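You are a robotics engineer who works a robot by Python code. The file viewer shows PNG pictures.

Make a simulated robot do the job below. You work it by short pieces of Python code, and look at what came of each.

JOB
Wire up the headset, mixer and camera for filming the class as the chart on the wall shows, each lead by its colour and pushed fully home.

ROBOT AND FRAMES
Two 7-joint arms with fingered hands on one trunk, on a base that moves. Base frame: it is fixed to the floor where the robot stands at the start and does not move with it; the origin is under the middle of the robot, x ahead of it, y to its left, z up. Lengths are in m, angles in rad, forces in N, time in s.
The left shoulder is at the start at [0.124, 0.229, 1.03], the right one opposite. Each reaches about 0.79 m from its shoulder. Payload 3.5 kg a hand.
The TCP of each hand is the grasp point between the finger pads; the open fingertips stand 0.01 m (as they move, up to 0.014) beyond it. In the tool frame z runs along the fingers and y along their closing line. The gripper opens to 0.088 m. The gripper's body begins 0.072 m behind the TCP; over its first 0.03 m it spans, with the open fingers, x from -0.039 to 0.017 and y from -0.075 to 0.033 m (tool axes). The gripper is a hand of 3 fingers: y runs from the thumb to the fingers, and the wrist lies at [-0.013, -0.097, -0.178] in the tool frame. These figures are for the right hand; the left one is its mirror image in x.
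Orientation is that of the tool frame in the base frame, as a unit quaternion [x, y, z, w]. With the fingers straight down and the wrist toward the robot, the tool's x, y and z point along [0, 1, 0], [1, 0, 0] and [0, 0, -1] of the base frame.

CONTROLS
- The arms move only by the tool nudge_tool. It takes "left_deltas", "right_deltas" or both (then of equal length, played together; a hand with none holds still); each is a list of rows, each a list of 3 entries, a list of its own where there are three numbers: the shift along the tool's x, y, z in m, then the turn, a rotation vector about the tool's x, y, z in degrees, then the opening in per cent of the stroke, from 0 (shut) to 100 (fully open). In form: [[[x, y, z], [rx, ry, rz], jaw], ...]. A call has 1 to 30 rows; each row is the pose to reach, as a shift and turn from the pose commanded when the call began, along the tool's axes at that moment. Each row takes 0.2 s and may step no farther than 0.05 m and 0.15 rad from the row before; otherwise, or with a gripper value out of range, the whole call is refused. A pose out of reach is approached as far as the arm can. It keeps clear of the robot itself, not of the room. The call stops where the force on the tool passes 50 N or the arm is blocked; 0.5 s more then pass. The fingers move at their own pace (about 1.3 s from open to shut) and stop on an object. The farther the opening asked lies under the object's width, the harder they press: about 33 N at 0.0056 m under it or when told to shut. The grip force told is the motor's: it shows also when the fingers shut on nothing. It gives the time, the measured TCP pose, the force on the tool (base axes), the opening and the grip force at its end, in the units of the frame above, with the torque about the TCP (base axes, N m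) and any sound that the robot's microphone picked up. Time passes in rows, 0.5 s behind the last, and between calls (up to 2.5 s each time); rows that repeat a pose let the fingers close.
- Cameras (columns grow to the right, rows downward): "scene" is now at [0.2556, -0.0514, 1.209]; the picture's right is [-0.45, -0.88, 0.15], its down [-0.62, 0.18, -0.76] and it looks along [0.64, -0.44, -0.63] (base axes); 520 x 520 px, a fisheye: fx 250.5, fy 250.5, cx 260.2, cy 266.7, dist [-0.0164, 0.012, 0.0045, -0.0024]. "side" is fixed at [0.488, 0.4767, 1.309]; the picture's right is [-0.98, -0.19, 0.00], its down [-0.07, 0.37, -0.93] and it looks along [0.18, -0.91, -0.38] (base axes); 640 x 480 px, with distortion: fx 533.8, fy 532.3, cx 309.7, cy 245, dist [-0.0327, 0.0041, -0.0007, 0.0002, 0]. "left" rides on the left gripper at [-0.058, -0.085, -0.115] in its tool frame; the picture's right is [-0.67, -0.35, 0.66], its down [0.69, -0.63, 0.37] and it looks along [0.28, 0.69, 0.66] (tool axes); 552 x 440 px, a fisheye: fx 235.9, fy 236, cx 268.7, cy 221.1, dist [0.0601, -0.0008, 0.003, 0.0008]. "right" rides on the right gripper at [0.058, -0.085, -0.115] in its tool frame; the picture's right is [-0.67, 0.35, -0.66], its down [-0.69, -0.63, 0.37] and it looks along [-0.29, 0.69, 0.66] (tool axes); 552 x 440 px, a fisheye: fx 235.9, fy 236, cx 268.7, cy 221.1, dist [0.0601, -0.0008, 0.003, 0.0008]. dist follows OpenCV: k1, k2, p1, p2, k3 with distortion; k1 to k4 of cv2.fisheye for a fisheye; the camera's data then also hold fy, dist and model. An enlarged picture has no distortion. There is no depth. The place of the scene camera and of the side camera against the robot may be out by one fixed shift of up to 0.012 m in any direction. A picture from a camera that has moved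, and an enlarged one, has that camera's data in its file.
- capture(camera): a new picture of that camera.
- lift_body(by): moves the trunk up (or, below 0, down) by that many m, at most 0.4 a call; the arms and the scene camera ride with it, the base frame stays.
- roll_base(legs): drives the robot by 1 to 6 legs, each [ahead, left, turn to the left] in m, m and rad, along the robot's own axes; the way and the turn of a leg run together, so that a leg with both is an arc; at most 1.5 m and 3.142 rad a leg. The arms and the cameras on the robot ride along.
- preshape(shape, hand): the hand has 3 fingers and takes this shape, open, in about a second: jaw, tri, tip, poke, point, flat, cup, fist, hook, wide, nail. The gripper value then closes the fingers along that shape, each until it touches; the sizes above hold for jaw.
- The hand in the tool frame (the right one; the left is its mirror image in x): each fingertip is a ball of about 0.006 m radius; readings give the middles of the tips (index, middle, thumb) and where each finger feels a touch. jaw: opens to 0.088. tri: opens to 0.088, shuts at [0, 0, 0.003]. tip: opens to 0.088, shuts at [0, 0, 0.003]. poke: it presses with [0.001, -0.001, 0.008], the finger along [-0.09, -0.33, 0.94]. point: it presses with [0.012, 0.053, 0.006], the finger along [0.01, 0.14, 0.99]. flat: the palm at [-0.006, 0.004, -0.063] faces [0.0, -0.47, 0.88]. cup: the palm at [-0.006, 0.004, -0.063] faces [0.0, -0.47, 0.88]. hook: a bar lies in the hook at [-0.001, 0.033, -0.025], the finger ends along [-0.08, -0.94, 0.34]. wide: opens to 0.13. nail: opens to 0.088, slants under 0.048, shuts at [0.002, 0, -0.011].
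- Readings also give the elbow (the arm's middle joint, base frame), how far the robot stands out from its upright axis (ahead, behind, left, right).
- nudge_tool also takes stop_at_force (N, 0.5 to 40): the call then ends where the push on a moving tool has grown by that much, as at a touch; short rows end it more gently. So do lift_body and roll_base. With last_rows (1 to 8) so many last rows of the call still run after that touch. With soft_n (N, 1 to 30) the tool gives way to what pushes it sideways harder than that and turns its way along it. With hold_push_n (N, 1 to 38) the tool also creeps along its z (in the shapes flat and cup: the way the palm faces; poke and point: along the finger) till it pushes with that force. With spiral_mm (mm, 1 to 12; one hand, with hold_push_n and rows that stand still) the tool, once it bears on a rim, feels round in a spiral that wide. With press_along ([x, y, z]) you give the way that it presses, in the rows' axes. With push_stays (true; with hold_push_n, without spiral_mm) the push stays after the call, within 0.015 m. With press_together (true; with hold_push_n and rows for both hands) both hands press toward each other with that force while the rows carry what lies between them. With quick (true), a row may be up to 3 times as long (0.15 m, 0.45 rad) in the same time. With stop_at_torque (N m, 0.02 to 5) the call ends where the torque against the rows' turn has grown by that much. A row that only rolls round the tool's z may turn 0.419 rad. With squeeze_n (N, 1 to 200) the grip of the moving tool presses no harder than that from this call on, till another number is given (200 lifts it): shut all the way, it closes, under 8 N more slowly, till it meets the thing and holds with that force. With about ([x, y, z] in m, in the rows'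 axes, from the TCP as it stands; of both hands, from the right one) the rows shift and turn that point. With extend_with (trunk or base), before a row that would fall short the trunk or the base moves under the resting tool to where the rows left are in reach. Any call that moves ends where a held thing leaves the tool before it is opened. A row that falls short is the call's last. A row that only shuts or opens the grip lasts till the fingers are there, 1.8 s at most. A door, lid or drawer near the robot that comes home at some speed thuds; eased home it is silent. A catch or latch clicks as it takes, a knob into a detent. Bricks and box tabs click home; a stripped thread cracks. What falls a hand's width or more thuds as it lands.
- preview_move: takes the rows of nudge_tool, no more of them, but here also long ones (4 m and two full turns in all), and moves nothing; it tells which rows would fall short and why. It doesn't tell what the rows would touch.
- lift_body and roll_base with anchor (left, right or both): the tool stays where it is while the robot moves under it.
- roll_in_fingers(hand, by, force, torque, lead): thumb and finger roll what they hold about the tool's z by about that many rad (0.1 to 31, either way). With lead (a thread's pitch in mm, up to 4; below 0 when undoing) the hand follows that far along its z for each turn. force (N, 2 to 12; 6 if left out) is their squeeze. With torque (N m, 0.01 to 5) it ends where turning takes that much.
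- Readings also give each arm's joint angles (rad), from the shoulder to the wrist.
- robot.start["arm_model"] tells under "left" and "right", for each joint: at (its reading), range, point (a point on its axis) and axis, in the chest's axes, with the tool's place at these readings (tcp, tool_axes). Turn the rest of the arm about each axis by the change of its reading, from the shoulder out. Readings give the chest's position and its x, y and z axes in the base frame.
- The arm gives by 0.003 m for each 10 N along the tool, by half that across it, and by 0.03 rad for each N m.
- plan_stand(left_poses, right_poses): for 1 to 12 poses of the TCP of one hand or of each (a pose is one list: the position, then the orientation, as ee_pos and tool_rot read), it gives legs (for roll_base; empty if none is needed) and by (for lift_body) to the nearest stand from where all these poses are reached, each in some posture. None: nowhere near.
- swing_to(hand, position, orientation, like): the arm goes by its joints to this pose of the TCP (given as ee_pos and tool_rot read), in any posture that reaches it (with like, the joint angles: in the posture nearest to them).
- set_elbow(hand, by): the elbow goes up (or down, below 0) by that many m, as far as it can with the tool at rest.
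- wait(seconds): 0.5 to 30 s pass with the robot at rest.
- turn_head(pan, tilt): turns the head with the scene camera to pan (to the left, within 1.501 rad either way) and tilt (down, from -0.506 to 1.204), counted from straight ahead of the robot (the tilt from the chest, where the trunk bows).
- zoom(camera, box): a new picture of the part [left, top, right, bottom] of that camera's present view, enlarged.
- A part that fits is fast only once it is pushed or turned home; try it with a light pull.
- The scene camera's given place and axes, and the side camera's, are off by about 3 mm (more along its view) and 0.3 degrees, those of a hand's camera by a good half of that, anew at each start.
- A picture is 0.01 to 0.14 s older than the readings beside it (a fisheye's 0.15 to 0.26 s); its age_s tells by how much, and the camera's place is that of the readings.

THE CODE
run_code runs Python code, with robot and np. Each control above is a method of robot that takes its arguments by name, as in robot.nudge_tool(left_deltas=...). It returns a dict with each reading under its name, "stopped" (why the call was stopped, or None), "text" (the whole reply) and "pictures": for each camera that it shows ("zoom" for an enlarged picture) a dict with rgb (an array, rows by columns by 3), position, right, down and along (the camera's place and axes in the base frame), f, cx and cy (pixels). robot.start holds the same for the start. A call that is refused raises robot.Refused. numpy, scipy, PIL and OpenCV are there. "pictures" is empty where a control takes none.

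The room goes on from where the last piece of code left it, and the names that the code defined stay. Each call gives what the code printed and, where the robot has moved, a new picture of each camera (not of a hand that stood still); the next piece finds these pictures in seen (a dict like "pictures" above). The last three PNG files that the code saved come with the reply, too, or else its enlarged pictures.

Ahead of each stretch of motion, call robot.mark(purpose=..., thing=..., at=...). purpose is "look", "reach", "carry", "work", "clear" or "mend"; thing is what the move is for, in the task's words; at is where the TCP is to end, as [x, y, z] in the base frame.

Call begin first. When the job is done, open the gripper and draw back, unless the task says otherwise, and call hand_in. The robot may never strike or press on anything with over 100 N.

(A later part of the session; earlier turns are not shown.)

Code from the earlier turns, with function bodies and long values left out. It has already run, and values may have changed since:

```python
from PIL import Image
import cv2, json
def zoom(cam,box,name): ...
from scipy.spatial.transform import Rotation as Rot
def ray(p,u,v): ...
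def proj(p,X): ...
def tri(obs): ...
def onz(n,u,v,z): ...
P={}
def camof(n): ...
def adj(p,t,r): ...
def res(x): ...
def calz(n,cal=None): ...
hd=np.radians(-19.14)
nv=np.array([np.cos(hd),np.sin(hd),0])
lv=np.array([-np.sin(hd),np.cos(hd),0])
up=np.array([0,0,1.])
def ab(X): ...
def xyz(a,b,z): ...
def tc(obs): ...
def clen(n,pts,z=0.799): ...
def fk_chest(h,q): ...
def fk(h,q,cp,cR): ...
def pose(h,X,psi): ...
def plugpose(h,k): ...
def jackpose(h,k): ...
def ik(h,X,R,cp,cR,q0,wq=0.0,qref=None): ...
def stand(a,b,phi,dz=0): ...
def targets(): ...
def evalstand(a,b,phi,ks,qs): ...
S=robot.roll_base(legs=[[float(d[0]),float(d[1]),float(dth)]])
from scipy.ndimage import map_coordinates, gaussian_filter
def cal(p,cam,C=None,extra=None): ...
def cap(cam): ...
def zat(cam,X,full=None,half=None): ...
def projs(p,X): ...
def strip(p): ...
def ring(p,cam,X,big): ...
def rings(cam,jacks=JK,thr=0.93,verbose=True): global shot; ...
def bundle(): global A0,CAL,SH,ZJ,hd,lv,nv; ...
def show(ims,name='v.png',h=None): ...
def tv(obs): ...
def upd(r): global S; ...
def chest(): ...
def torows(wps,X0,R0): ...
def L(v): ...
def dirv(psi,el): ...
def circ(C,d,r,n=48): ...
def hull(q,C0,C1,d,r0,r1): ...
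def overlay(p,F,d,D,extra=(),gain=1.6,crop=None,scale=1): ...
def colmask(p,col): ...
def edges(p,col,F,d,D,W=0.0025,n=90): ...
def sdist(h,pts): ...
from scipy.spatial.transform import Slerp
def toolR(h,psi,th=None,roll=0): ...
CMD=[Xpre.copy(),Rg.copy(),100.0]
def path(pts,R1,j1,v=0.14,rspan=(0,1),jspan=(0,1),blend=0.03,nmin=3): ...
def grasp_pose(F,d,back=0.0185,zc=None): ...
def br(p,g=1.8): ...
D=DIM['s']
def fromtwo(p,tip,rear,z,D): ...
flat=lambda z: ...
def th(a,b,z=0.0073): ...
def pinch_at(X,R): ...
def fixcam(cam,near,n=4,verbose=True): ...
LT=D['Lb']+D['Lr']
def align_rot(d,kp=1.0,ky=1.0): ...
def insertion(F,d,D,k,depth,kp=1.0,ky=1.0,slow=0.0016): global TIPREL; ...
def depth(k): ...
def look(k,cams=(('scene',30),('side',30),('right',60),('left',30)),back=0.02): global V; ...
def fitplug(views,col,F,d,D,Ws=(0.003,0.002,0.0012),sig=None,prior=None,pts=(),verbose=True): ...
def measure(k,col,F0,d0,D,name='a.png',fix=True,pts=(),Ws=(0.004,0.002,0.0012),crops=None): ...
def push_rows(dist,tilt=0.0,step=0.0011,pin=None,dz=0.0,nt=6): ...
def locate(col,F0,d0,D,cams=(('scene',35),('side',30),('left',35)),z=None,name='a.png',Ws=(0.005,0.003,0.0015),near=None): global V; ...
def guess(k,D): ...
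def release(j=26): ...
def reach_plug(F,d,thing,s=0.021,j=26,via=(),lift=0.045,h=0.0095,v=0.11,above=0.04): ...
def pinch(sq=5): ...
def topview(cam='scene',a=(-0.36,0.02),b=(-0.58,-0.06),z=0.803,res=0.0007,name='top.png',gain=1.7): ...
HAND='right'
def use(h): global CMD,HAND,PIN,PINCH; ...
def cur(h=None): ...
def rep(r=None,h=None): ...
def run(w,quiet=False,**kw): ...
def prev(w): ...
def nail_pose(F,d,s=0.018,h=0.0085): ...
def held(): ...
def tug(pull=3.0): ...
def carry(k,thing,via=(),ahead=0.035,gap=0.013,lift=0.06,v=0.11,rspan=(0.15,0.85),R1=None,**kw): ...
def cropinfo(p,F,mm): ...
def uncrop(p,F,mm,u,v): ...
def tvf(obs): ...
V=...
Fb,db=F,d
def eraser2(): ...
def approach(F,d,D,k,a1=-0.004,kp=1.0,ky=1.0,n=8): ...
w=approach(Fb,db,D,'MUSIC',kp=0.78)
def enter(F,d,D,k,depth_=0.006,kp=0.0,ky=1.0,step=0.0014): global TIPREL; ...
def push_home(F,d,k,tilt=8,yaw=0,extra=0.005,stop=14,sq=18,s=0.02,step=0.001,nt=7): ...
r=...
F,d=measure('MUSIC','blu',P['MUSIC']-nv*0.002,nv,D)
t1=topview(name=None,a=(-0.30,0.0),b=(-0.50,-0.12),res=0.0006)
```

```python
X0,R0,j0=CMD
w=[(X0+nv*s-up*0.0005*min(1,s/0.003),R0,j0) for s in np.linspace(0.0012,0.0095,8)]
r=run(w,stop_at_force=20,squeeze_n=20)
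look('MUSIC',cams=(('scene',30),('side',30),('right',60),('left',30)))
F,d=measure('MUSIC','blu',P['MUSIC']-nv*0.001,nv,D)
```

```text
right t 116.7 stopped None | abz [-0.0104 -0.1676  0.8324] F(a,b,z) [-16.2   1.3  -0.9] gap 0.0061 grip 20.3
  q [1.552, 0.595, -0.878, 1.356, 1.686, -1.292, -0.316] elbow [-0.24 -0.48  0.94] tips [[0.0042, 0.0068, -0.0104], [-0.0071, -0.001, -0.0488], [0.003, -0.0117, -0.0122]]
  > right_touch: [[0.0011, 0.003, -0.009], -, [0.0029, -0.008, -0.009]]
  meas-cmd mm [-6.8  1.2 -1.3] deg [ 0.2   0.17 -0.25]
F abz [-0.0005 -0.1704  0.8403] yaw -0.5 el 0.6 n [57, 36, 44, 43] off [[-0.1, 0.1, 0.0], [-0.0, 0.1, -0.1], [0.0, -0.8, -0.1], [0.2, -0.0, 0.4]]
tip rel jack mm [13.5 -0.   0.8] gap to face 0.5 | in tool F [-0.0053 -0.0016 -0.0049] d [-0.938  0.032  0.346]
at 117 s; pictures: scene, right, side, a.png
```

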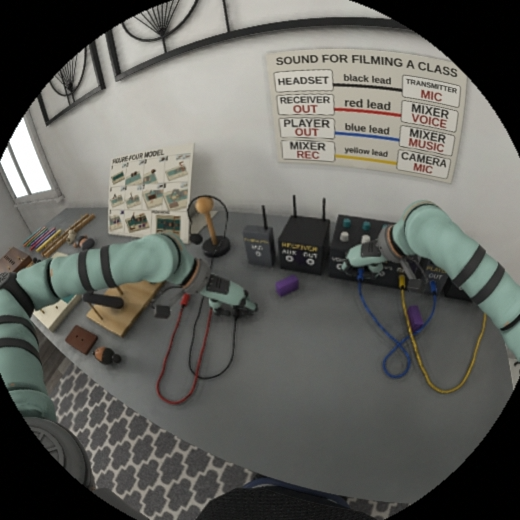

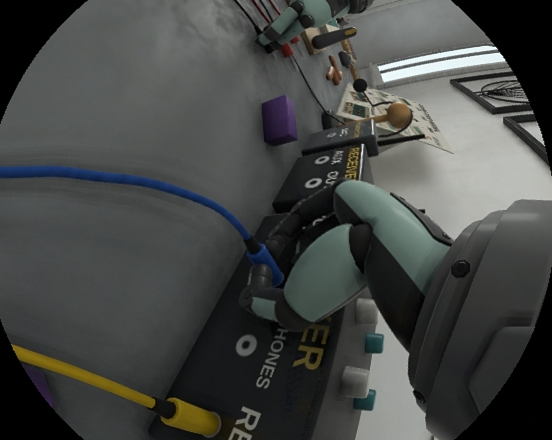

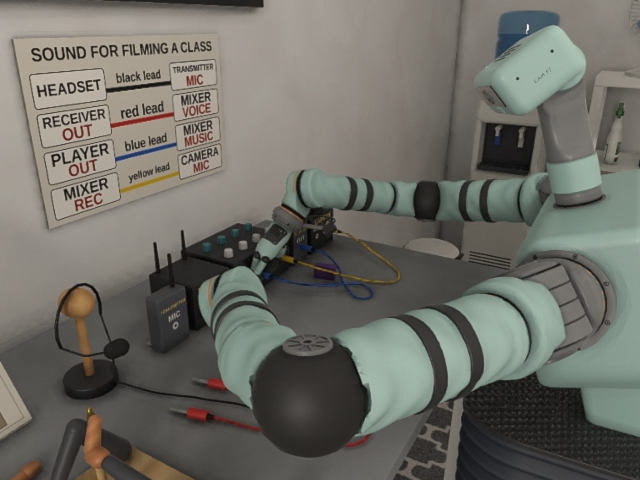

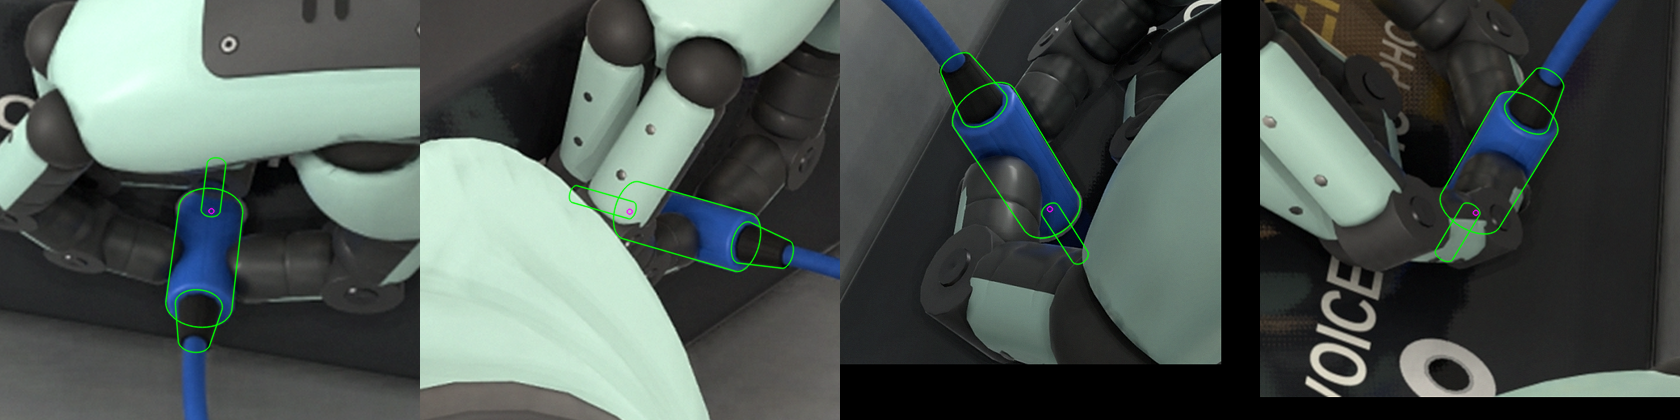

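```python
Xpark=xyz(-0.15,-0.33,0.94);Rpark=toolR('right',hd-np.radians(30))
robot.mark(purpose='clear',thing='blue lead',at=L(Xpark))
X0,R0,j0=CMD
r=run([(X0-nv*0.004,R0,j0),(X0-nv*0.0075,R0,j0),(X0-nv*0.0075,R0,26)])
if not r['stopped'] and S['right_finger_gap']>0.017:
    w=path([CMD[0]+up*0.06-nv*0.025,Xpark],Rpark,26,v=0.10,blend=0.04,rspan=(0.2,1))
    if prev(w): r=run(w)
    G={}
    for k,c in(('MUSIC','blu'),('REC','yel'),('P_OUT','blu'),('C_MIC','yel')):
        look(k,cams=(('scene',30),('side',25),('left',25),('right',35)))
        print(k);F,d=measure(k,c,P[k]-nv*0.001,nv,D,name='m.png');G[k]=np.array(Image.open('m.png'))
    Wm=max(g.shape[1] for g in G.values())
    Image.fromarray(np.vstack([np.pad(g,((0,0),(0,Wm-g.shape[1]),(0,0))) for g in G.values()])).resize((int(Wm*0.8),int(420*4*0.8))).save('m.png')
```

```text
right t 118.5 stopped None | abz [-0.0117 -0.1682  0.8312] F(a,b,z) [ 0.6 -0.4 -0.1] gap 0.0235 grip 0.0
  q [1.546, 0.607, -0.88, 1.389, 1.677, -1.295, -0.29] elbow [-0.24 -0.48  0.95] tips [[0.0023, 0.0178, -0.0101], [-0.0068, -0.0024, -0.0412], [0.0013, -0.0193, -0.0111]]
  meas-cmd mm [-0.6  0.6 -2.5] deg [ 0.33  0.14 -0.14]
preview: every row is in reach
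right t 121.8 stopped None | abz [-0.1498 -0.33    0.9384] F(a,b,z) [-0.7  0.5  0.3] gap 0.0235 grip 0.0
  q [1.539, 1.333, -0.77, 2.124, 1.997, -1.424, 0.525] elbow [-0.34 -0.65  1.04] tips [[0.0023, 0.0178, -0.0101], [-0.0069, -0.0032, -0.0408], [0.0016, -0.0187, -0.0112]]
  meas-cmd mm [ 0.2 -0.  -1.6] deg [0.36 0.26 0.  ]
MUSIC
F abz [-0.0006 -0.1704  0.8396] yaw 0.2 el 0.7 n [78, 68, 65, 70] off [[-0.1, -0.0, 0.1], [-0.0, 0.1, -0.1], [0.4, 0.1, -0.1], [0.0, -0.3, 0.3]]
tip rel jack mm [13.4  0.2  0.1] gap to face 0.6 | in tool F [-0.0351  0.2129  0.1064] d [-0.857  0.504  0.108]
REC
F abz [-0.0008 -0.2623  0.8396] yaw -0.4 el 0.8 n [77, 68, 66, 46] off [[-0.2, -0.1, 0.1], [0.0, 0.1, -0.1], [0.3, 0.2, -0.1], [0.1, -0.3, -0.0]]
tip rel jack mm [13.2  0.3  0.2] gap to face 0.8 | in tool F [-0.0805  0.1332  0.1127] d [-0.863  0.494  0.107]
P_OUT
F abz [-0.0005 -0.3366  0.8394] yaw -0.6 el 0.1 n [77, 79, 79, 0] off [[0.0, 0.0, 0.1], [-0.1, 0.0, -0.1], [0.2, -0.1, 0.1], [0.0, 0.0, 0.0]]
tip rel jack mm [13.5 -0.1 -0.2] gap to face 0.5 | in tool F [-0.1175  0.069   0.1181] d [-0.863  0.491  0.119]
C_MIC
F abz [-0.0008 -0.4653  0.8398] yaw -0.5 el 0.0 n [51, 67, 68, 67] off [[-0.1, -0.1, 0.1], [0.1, 0.1, -0.1], [0.6, 0.2, -0.3], [-0.8, -0.3, 0.6]]
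tip rel jack mm [13.2  0.7  0.2] gap to face 0.8 | in tool F [-0.181  -0.0425  0.1267] d [-0.862  0.492  0.12 ]
at 122 s; pictures: scene, right, side, m.png
```

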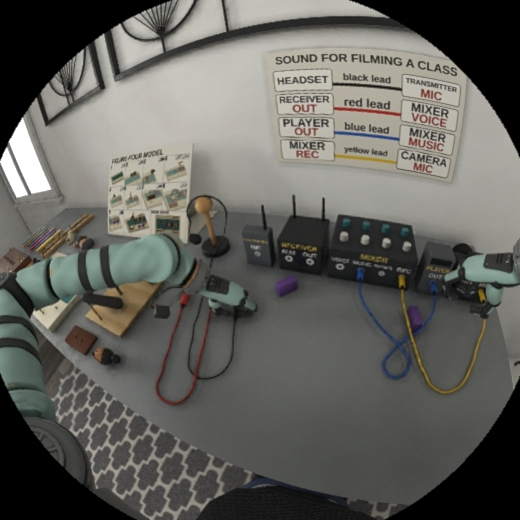

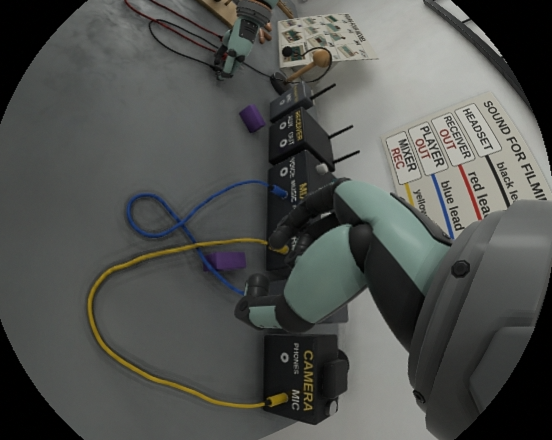

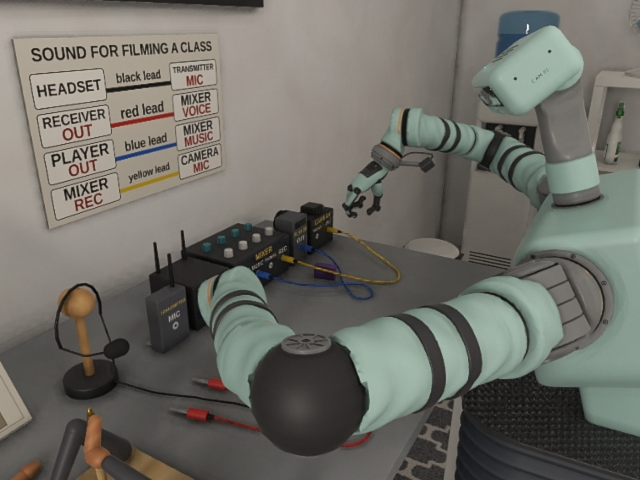

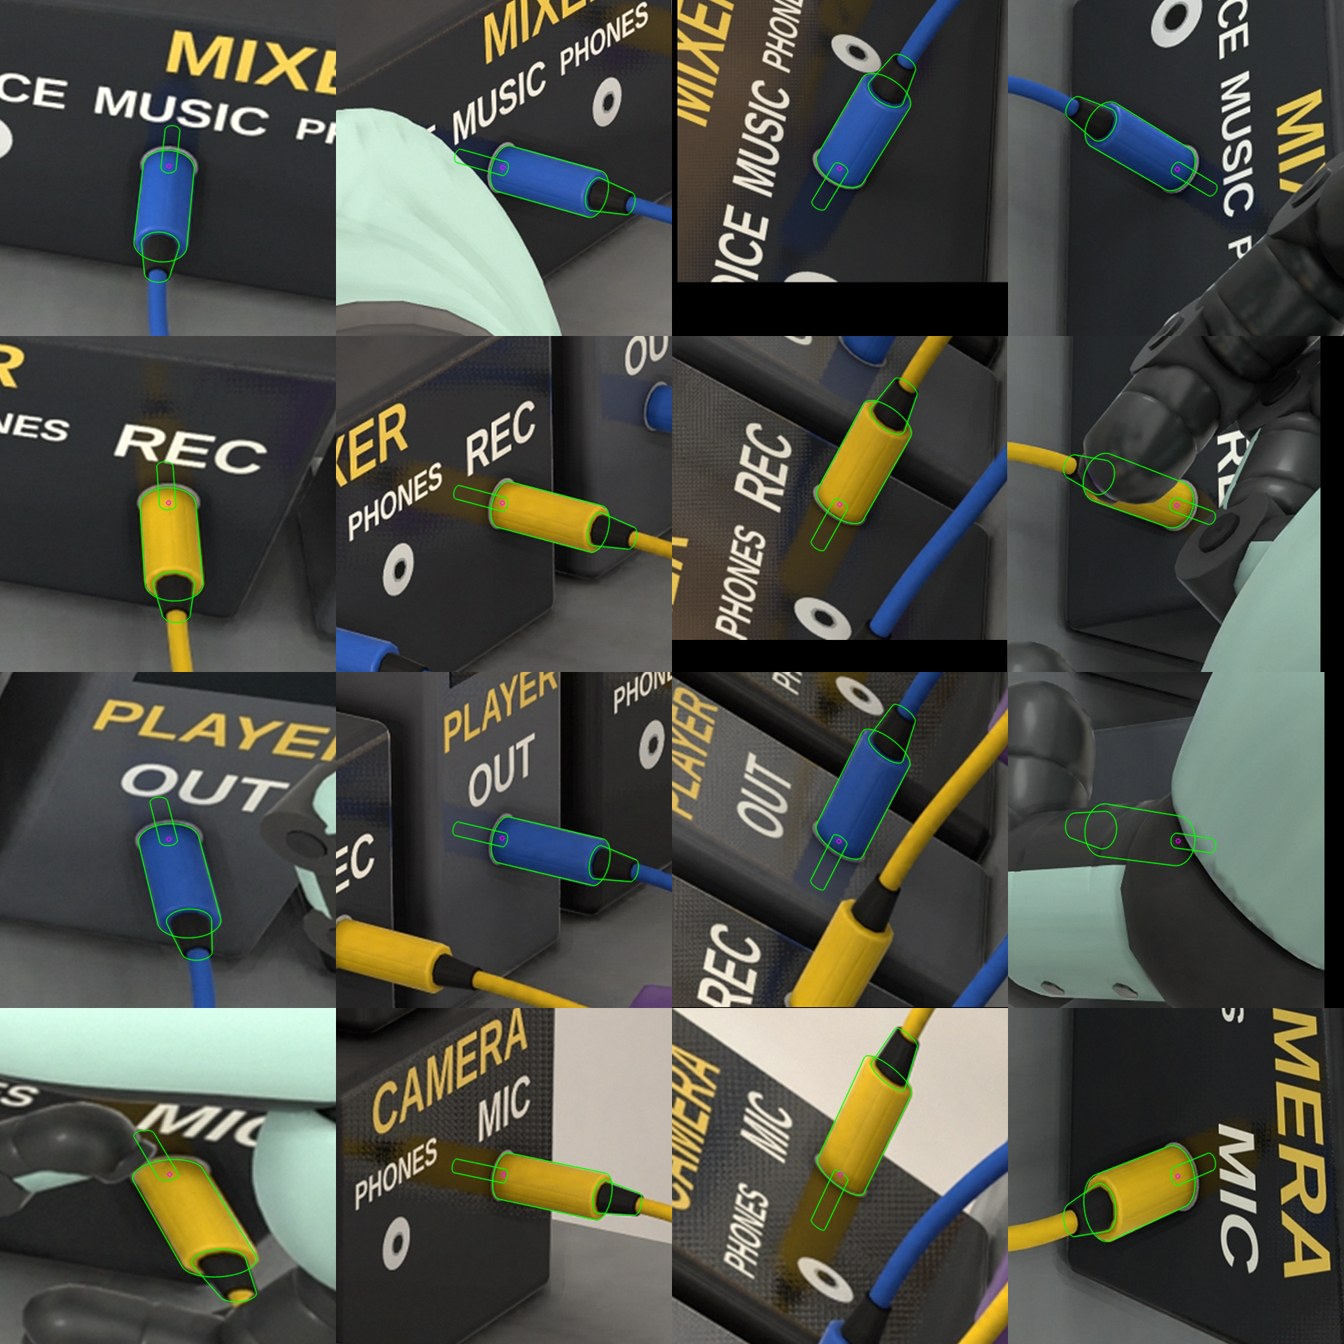

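```python
_edges_col=edges
def edges(p,col,F,d,D,W=0.0025,n=90):
    if col!='blk': return _edges_col(p,col,F,d,D,W,n)
    q=cal(p,p['cam'],extra=p.get('fix'));m=p.setdefault('gray',gaussian_filter(p['rgb'].astype(float).mean(2),1.0))
    h=hull(q,F,F-d*D['Lb'],d,D['rb'],D['rb']);h2=np.r_[h,h[:1]];sl=np.r_[0,np.cumsum(np.linalg.norm(np.diff(h2,axis=0),axis=1))]
    ppm=q['f']/((F-q['position'])@q['along']);w=W*ppm+3;out=[]
    for s_ in np.linspace(0,sl[-1],n,endpoint=False):
        i=np.searchsorted(sl,s_,side='right')-1;t=(h2[i+1]-h2[i])/(sl[i+1]-sl[i]);c=h2[i]+t*(s_-sl[i]);nn=np.array([t[1],-t[0]])
        ts=np.arange(-w,w,0.5);v=map_coordinates(m,[c[1]+ts*nn[1],c[0]+ts*nn[0]],order=1)
        g=v[8:]-v[:-8];j=g.argmax()
        if 0<j<len(g)-1 and g[j]>9 and v[j]<52: out.append(c+nn*ts[j+4])
    return np.array(out).reshape(-1,2)
def pinch(sq=5,n=2):
    X0,R0,j0=CMD
    return run([(X0,R0,j0)]*n+[(X0,R0,0)]*2,hold_push_n=3,squeeze_n=sq)
use('left')
robot.mark(purpose='reach',thing='black lead',at=L(CMD[0]-up*0.003))
r=pinch(n=3)
if not r['stopped'] and held():
    r=carry('T_MIC','black lead',lift=0.05,v=0.07,gap=0.014)
    held()
    look('T_MIC',back=0.033,cams=(('scene',25),('side',30),('left',55),('right',25)))
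    show([br(V[c],2.4) for c in('scene','left','right')],'b.png')
    X,R=cur()
    SG={'left':0.0008,'scene':0.0003,'side':0.0003,'right':0.0005}
    F,d=measure('T_MIC','blk',X+R@np.array([0.0175,-0.003,-0.008]),dirv(hd,0.02),D,Ws=(0.002,0.0012,0.0008))
```

```text
left t 124.3 stopped None | abz [-0.1505  0.0579  0.7955] F(a,b,z) [0.1 0.3 3.3] gap 0.0078 grip 5.2
  q [1.276, 1.58, -1.07, 2.044, 2.047, -0.852, -0.421] elbow [-0.41  0.32  1.03] tips [[-0.0031, 0.0063, -0.0103], [0.007, -0.0035, -0.0469], [-0.0024, -0.0133, -0.0116]]
  > left_mean force: [0.15, -0.25, 1.34]
  > left_touch: [[-0.0035, 0.005, -0.0098], -, [-0.0015, -0.0086, -0.0113]]
  > right_mean force: [-0.1, 0.16, 0.0]
  meas-cmd mm [0. 0. 0.] deg [0. 0. 0.]
tip separation 19.7
preview: every row is in reach
left t 127.0 stopped None | abz [-0.0447  0.0646  0.8311] F(a,b,z) [-0.5 -0.6  0.2] gap 0.0071 grip 5.2
  q [1.45, 1.229, -0.993, 1.393, 2.482, -1.428, -0.822] elbow [-0.33  0.27  1.  ] tips [[-0.0034, 0.0082, -0.0102], [0.007, -0.0035, -0.0469], [-0.0024, -0.0133, -0.0116]]
  > left_touch: [[-0.0034, 0.0043, -0.0089], -, [-0.0026, -0.0085, -0.0105]]
  meas-cmd mm [ 0.4  0.1 -0.4] deg [-0.23  0.07 -0.27]
tip separation 21.6
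F abz [-0.0302  0.0666  0.8418] yaw 0.3 el 1.5 n [27, 0, 21, 39] off [[-0.0, 0.1, 0.0], [0.0, 0.0, -0.0], [0.6, 0.3, 0.9], [-0.1, -0.3, -0.4]]
tip rel jack mm [-16.2   0.2   2.6] gap to face 30.2 | in tool F [ 0.0162 -0.0021 -0.0081] d [ 0.994 -0.005  0.114]
at 127 s; pictures: scene, left, side, b.png, a.png
```

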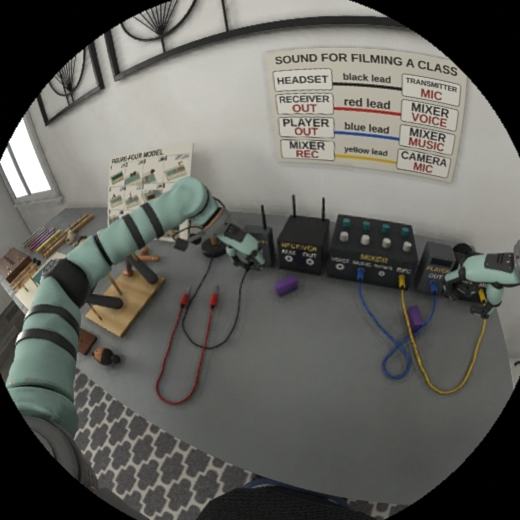

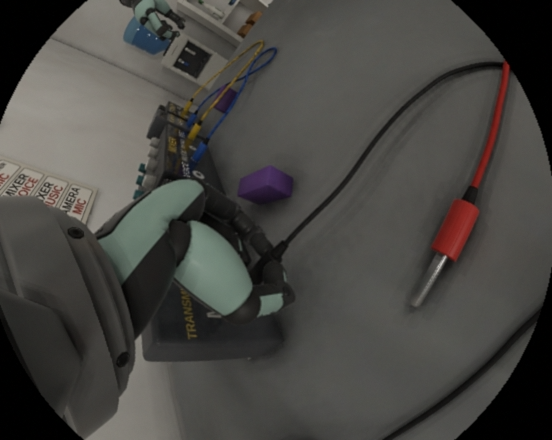

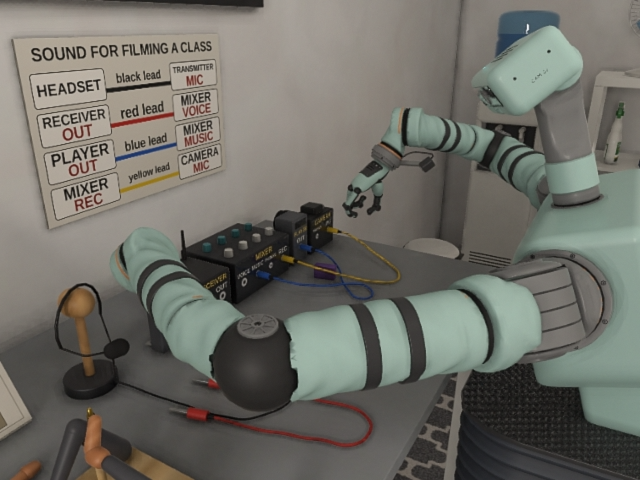

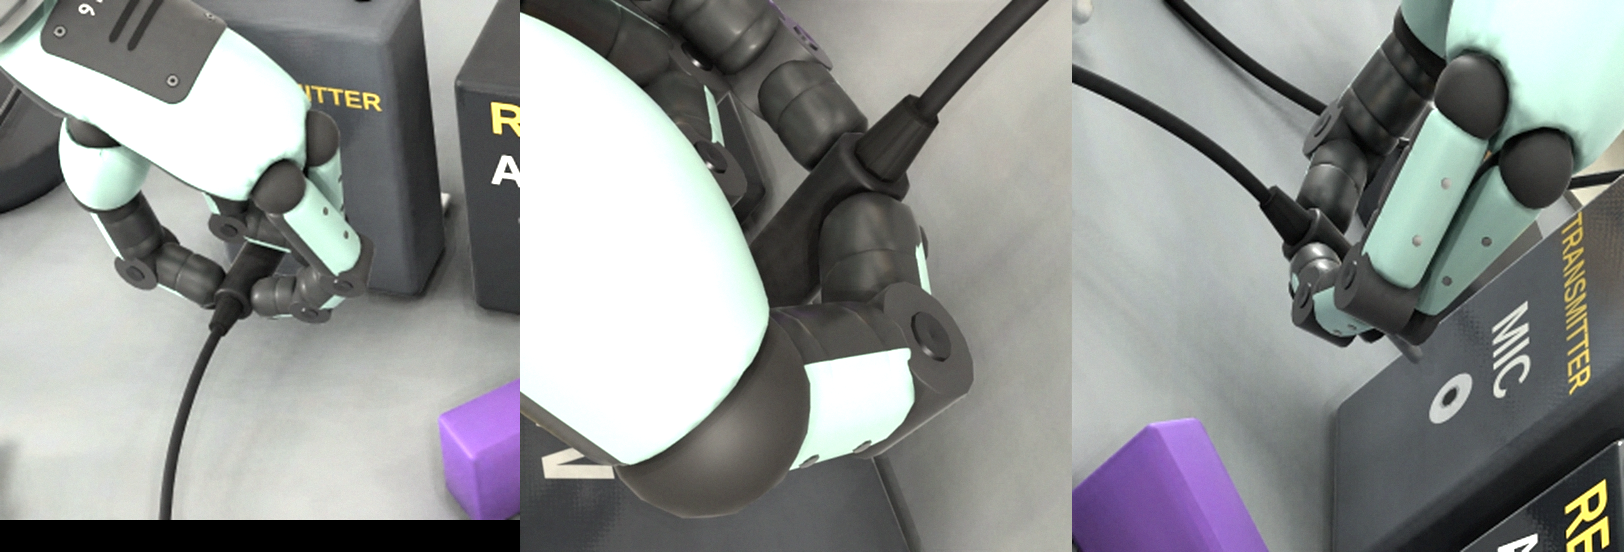

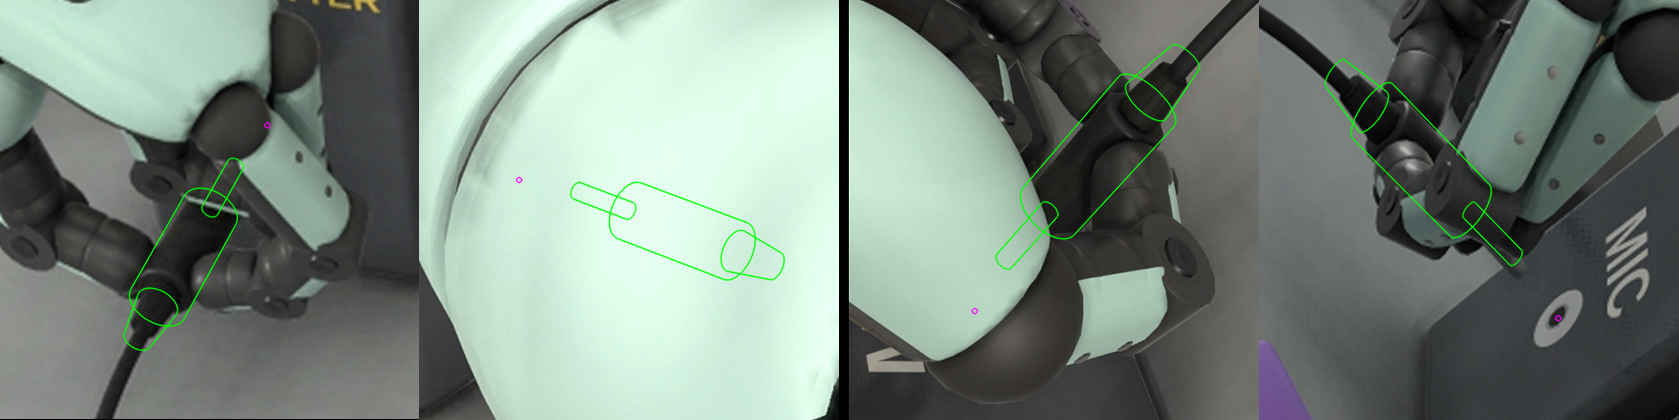

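```python
V.pop('side',None)
pts=[(V['scene'],-LT,220,327),(V['left'],-LT,405,110),(V['right'],-LT,198,197),(V['right'],0.0135,347,358)]
F,d=measure('T_MIC','blk',F+d*0.003,d,D,Ws=(0.001,0.0006,0.0005),pts=pts)
def bigcrop(p,F,d,D,mm=0.036,size=560,gain=2.6,lines=True):
    q=cal(p,p['cam'],extra=p.get('fix'));ppm=q['f']/((F-q['position'])@q['along']);c=projs(q,F-d*0.012);s=size/(2*ppm*mm);o=c-size/2/s
    im=cv2.warpAffine(br(p,gain),np.array([[s,0,-o[0]*s],[0,s,-o[1]*s]]),(size,size),flags=cv2.INTER_CUBIC)
    for h in(hull(q,F,F-d*D['Lb'],d,D['rb'],D['rb']),hull(q,F,F+d*D['Lp'],d,D['rp'],D['rp']),hull(q,F-d*D['Lb'],F-d*(D['Lb']+D['Lr']),d,D.get('r0',0.0038),D.get('r1',0.0026))):
        if lines: cv2.polylines(im,[np.round((h-o)*s*16).astype(np.int32)],True,(0,255,0),1,cv2.LINE_AA,4)
    p['bc']=(o,s);return im
show([bigcrop(V[c],F,d,D) for c in('scene','left','right')],'a.png')
```

```text
F abz [-0.026   0.0658  0.8412] yaw -0.8 el 0.5 n [27, 17, 33] off [[0.1, -0.1, 0.0], [-0.1, 0.2, 0.2], [-0.2, 0.1, -0.2]]
tip rel jack mm [-12.   -0.9   1.7] gap to face 26.0 | in tool F [ 0.0202 -0.0013 -0.0069] d [0.991 0.013 0.13 ]
at 127 s; pictures: a.png
```

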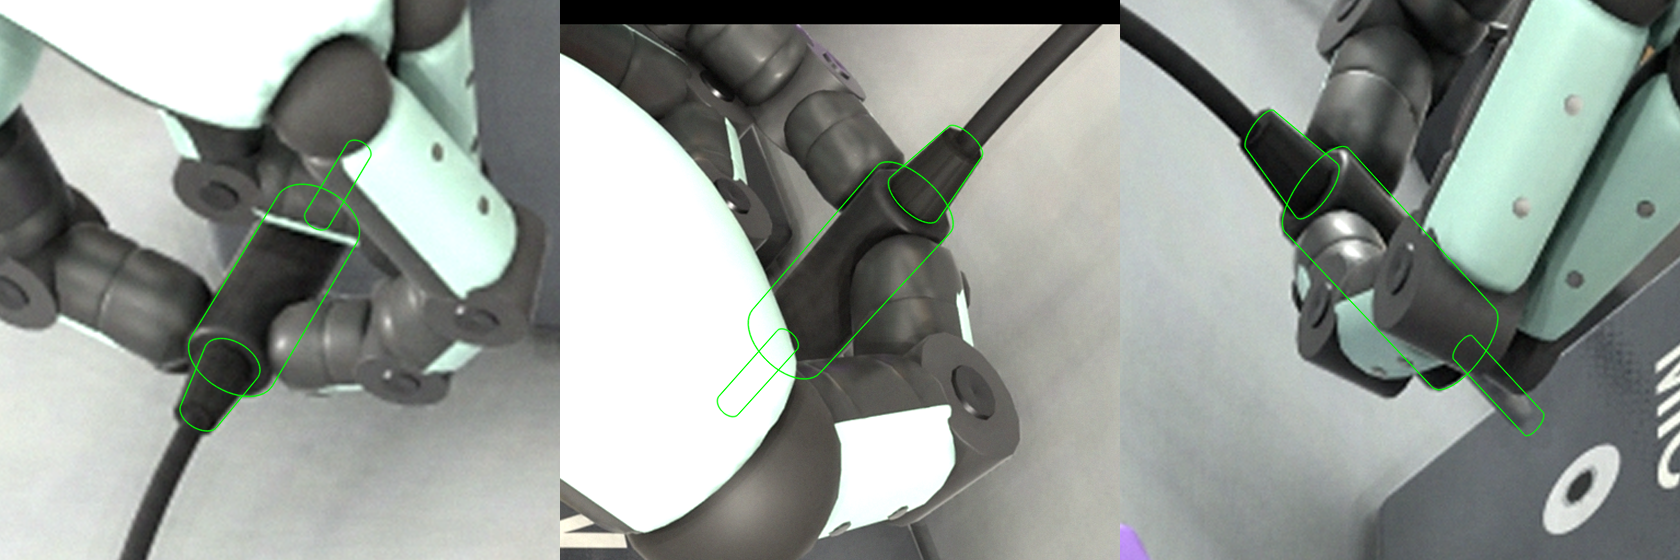

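```python
w=insertion(F,d,D,'T_MIC',0.0065,kp=0.6)
robot.mark(purpose='work',thing='black lead into transmitter MIC',at=L(w[-1][0]+nv*0.008))
r=run(w,stop_at_force=4,squeeze_n=8)
print('tip (if no slip)',depth('T_MIC'))
look('T_MIC',back=0.022,cams=(('scene',25),('left',55),('right',25)))
for p in V.values(): p['fix'],n=fixcam(p['cam'],P['T_MIC'],verbose=False)
F0=CMD[0]+CMD[1]@TIPREL-nv*0.015
show([bigcrop(V[c],F0,nv,D) for c in('scene','left','right')],'a.png')
```

```text
left t 129.7 stopped stopped in row 10 (left hand): the force on the tool changed by as much as was asked; the commanded pose now lies on the row's line, as far along as the tool got | abz [-0.0282  0.0655  0.8293] F(a,b,z) [-2.9 -0.9  0.5] gap 0.0054 grip 7.8
  q [1.478, 1.173, -1.0, 1.293, 2.48, -1.468, -0.831] elbow [-0.32  0.25  0.99] tips [[-0.003, 0.0073, -0.0104], [0.0073, -0.0022, -0.0494], [-0.0025, -0.0117, -0.0106]]
  > left_touch: [[-0.0022, 0.0041, -0.0088], -, [-0.0015, -0.0078, -0.0109]]
  meas-cmd mm [ 0.   0.6 -0.7] deg [ 0.26  0.29 -0.04]
tip (if no slip) [4.8312 0.     0.    ]
at 130 s; pictures: scene, left, side, a.png
```

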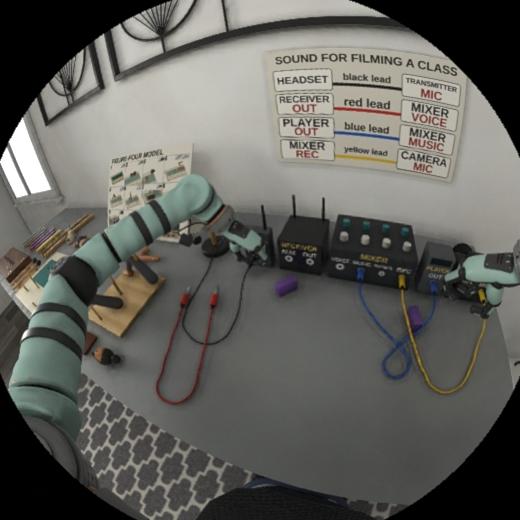

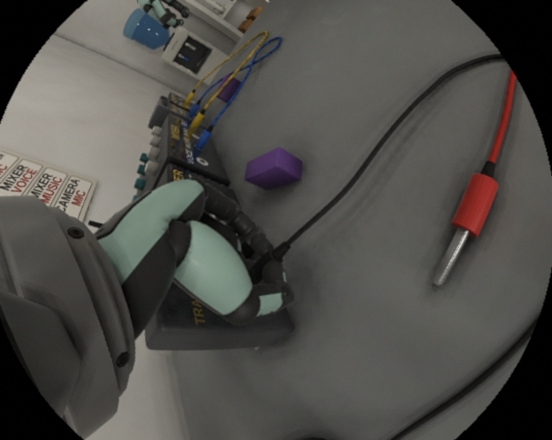

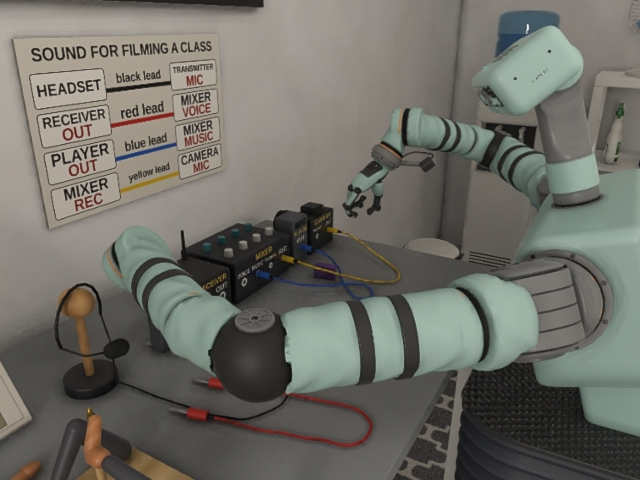

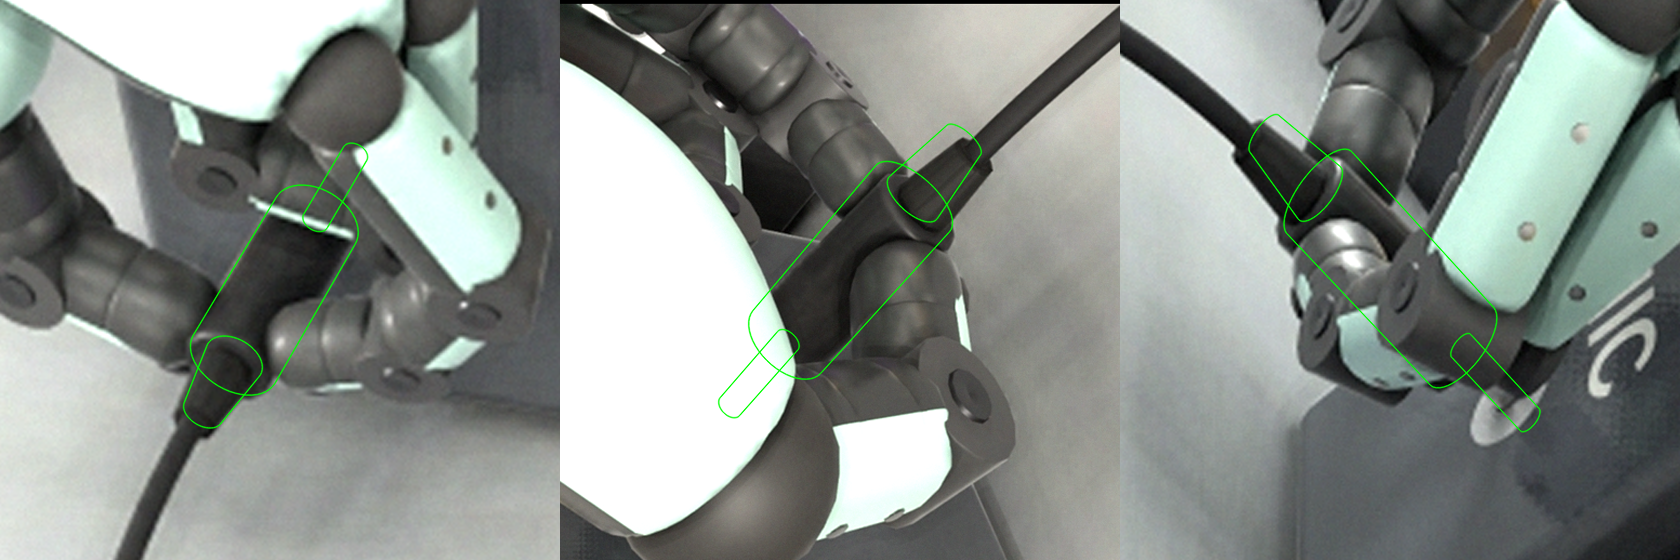

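```python
def bp(c,u,v):
    o,s=V[c]['bc'];return o+np.array([u,v])/s
rear,e=tvf([(V['scene'],*bp('scene',195,421)),(V['left'],*bp('left',417,154)),(V['right'],*bp('right',132,140))])
d=(P['T_MIC']-rear);d/=np.linalg.norm(d);F=rear+d*LT
print((ab(rear)-ab(P['T_MIC']))*1e3,e,'gap',-(F-P['T_MIC'])@nv*1e3)
r=push_home(F,d,'T_MIC',tilt=8,stop=17,s=0.023,extra=0.0075)
look('T_MIC',back=0.018,cams=(('scene',25),('left',55),('right',25)))
for p in V.values(): p['fix'],n=fixcam(p['cam'],P['T_MIC'],verbose=False)
show([bigcrop(V[c],P['T_MIC']-nv*0.0005,nv,D) for c in('scene','left','right')],'a.png')
```

```text
[-47.2464   1.3989  -2.1261] [0.1, 0.2, 0.1] gap 9.90054306796002
preview: every row is in reach
left t 133.4 stopped None | abz [-0.0137  0.0638  0.8303] F(a,b,z) [-16.6  -0.8  -1.7] gap 0.0054 grip 18.2
  q [1.431, 1.182, -0.946, 1.339, 2.374, -1.337, -0.923] elbow [-0.32  0.26  0.99] tips [[-0.003, 0.0073, -0.0104], [0.007, -0.0021, -0.0493], [-0.0041, -0.0105, -0.0125]]
  > left_touch: [[-0.0009, 0.0032, -0.0078], -, [-0.0037, -0.0083, -0.0115]]
  > heard: snap
  meas-cmd mm [-3.6 -0.3 -1.6] deg [-0.12  0.08  0.07]
at 133 s; pictures: scene, left, side, a.png
```

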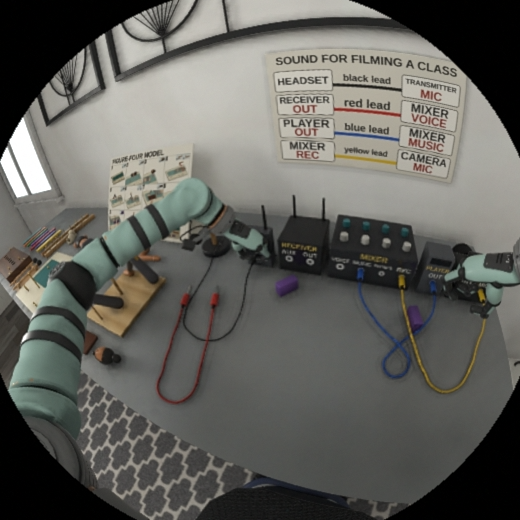

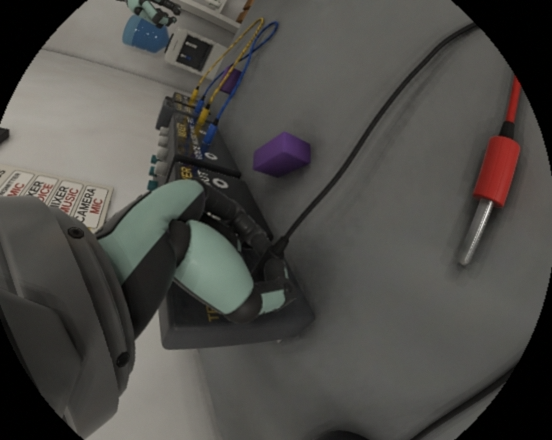

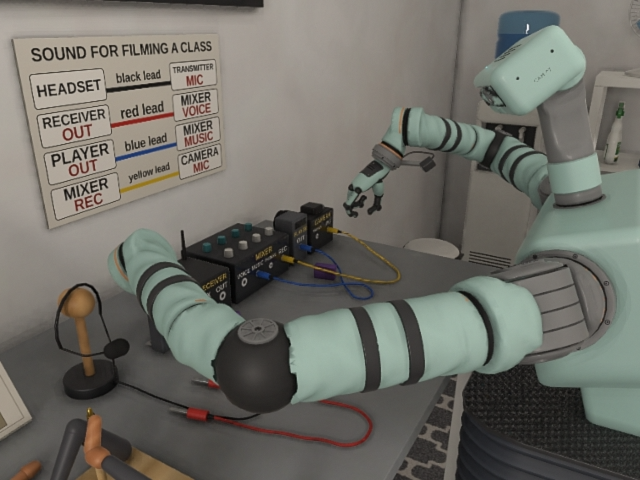

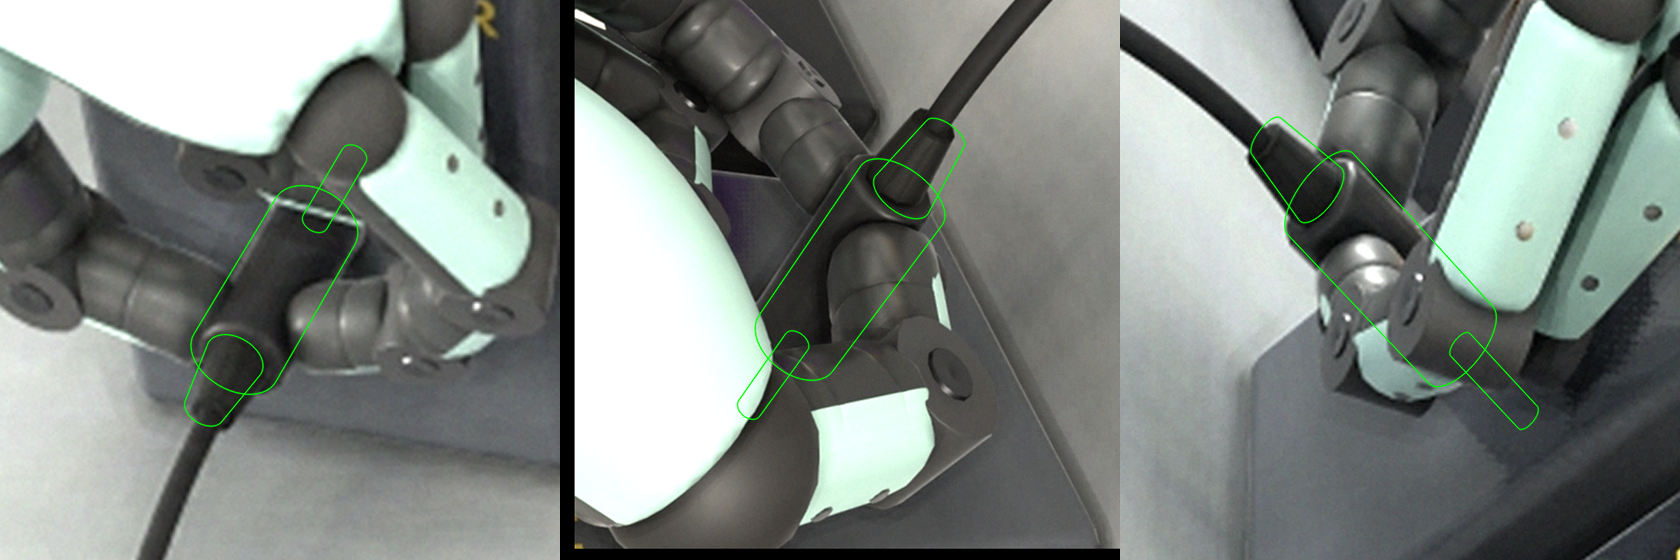

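```python
DB=dict(Lp=0.029,rp=0.0032,Lb=0.0274,rb=0.0084,Lr=0.010,r0=0.0045,r1=0.003)
best=[]
F0,d0=guess('redL',DB)
FrL,drL=locate('red',F0,d0,DB,cams=(('scene',30),('side',40),('right',30)),name='b.png',Ws=(0.006,0.004,0.002,0.0012))
views=list(V.values())
def score(views,F,d,D):
    r=[]
    for p in views:
        q=cal(p,p['cam'],extra=p.get('fix'));e=edges(p,'red',F,d,D,0.0015);ppm=q['f']/((F-q['position'])@q['along'])
        if len(e): r+=list(np.minimum(np.abs(sdist(hull(q,F,F-d*D['Lb'],d,D['rb'],D['rb']),e)/ppm),0.0007))
    return np.mean(r)*1e3
for rb in(0.0074,0.0079,0.0084):
    for Lb in(0.0254,0.0274,0.0294):
        D_=dict(DB,rb=rb,Lb=Lb);F_,d_,_,o=fitplug(views,'red',FrL,drL,D_,Ws=(0.002,0.0012),sig=SG,verbose=False);print(rb,Lb,round(score(views,F_,d_,D_),3),ab(F_))
F0,d0=guess('redR',DB)
FrR,drR=locate('red',F0,d0,DB,cams=(('scene',30),('left',80),('right',30)),Ws=(0.006,0.004,0.002,0.0012))
```

```text
F abz [-0.1412  0.1936  0.8072] yaw 18.1 el 2.0 n [40, 48, 30] off [[-0.1, -0.2, -0.2], [-0.2, 0.1, -0.4], [0.9, 0.2, 0.7]]
0.0074 0.0254 0.181 [-0.1408  0.1922  0.8068]
0.0074 0.0274 0.155 [-0.1407  0.1923  0.8067]
0.0074 0.0294 0.171 [-0.1407  0.1922  0.8068]
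0.0079 0.0254 0.327 [-0.141   0.1926  0.8065]
0.0079 0.0274 0.289 [-0.1408  0.1926  0.8063]
0.0079 0.0294 0.291 [-0.141   0.1931  0.8068]
0.0084 0.0254 0.332 [-0.1415  0.1936  0.8071]
0.0084 0.0274 0.316 [-0.1413  0.1937  0.8071]
0.0084 0.0294 0.309 [-0.1414  0.1937  0.8071]
F abz [-0.121   0.1243  0.8071] yaw 19.1 el 0.2 n [44, 46, 44] off [[-0.3, 0.7, 0.2], [0.7, -1.5, -0.4], [0.2, -0.6, -1.2]]
at 133 s; pictures: b.png, a.png
```

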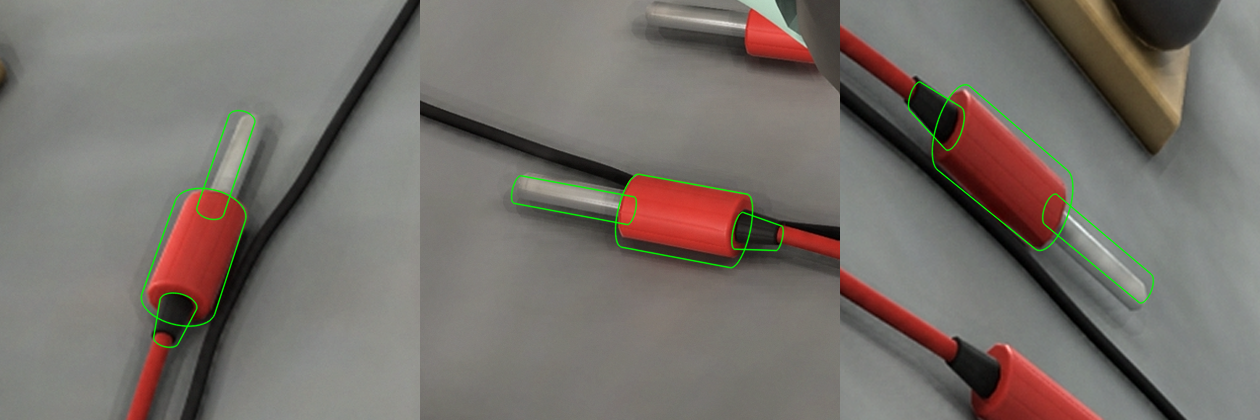

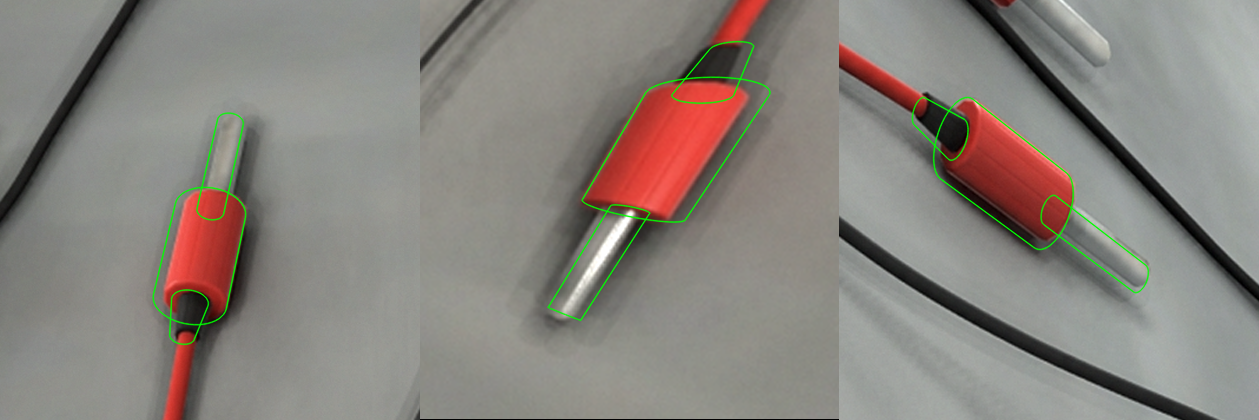

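```python
DB.update(rb=0.0069,Lp=0.030,r0=0.0040,r1=0.0028)
FrL,drL=locate('red',FrL,drL,DB,cams=(('scene',30),('side',40),('right',30)),name='b.png',Ws=(0.003,0.002,0.0012))
FrR,drR=locate('red',FrR,drR,DB,cams=(('scene',30),('left',80),('right',30)),Ws=(0.003,0.002,0.0012))
Image.fromarray(np.vstack([np.array(Image.open('a.png'))[:, :1255],np.array(Image.open('b.png'))[:, :1255]])).save('a.png')
topview(a=(-0.42,0.04),b=(-0.25,0.33),res=0.0007,name='b.png')
```

```text
F abz [-0.1414  0.1919  0.808 ] yaw 15.3 el 0.7 n [67, 81, 74] off [[-0.0, -0.7, 0.4], [-0.1, 1.3, 0.1], [0.4, -1.7, -0.1]]
F abz [-0.1213  0.1222  0.8096] yaw 19.0 el 0.0 n [78, 72, 61] off [[-1.1, 0.1, 0.3], [3.4, 1.3, 2.7], [-0.3, -1.5, -0.7]]
at 133 s; pictures: a.png, b.png
```

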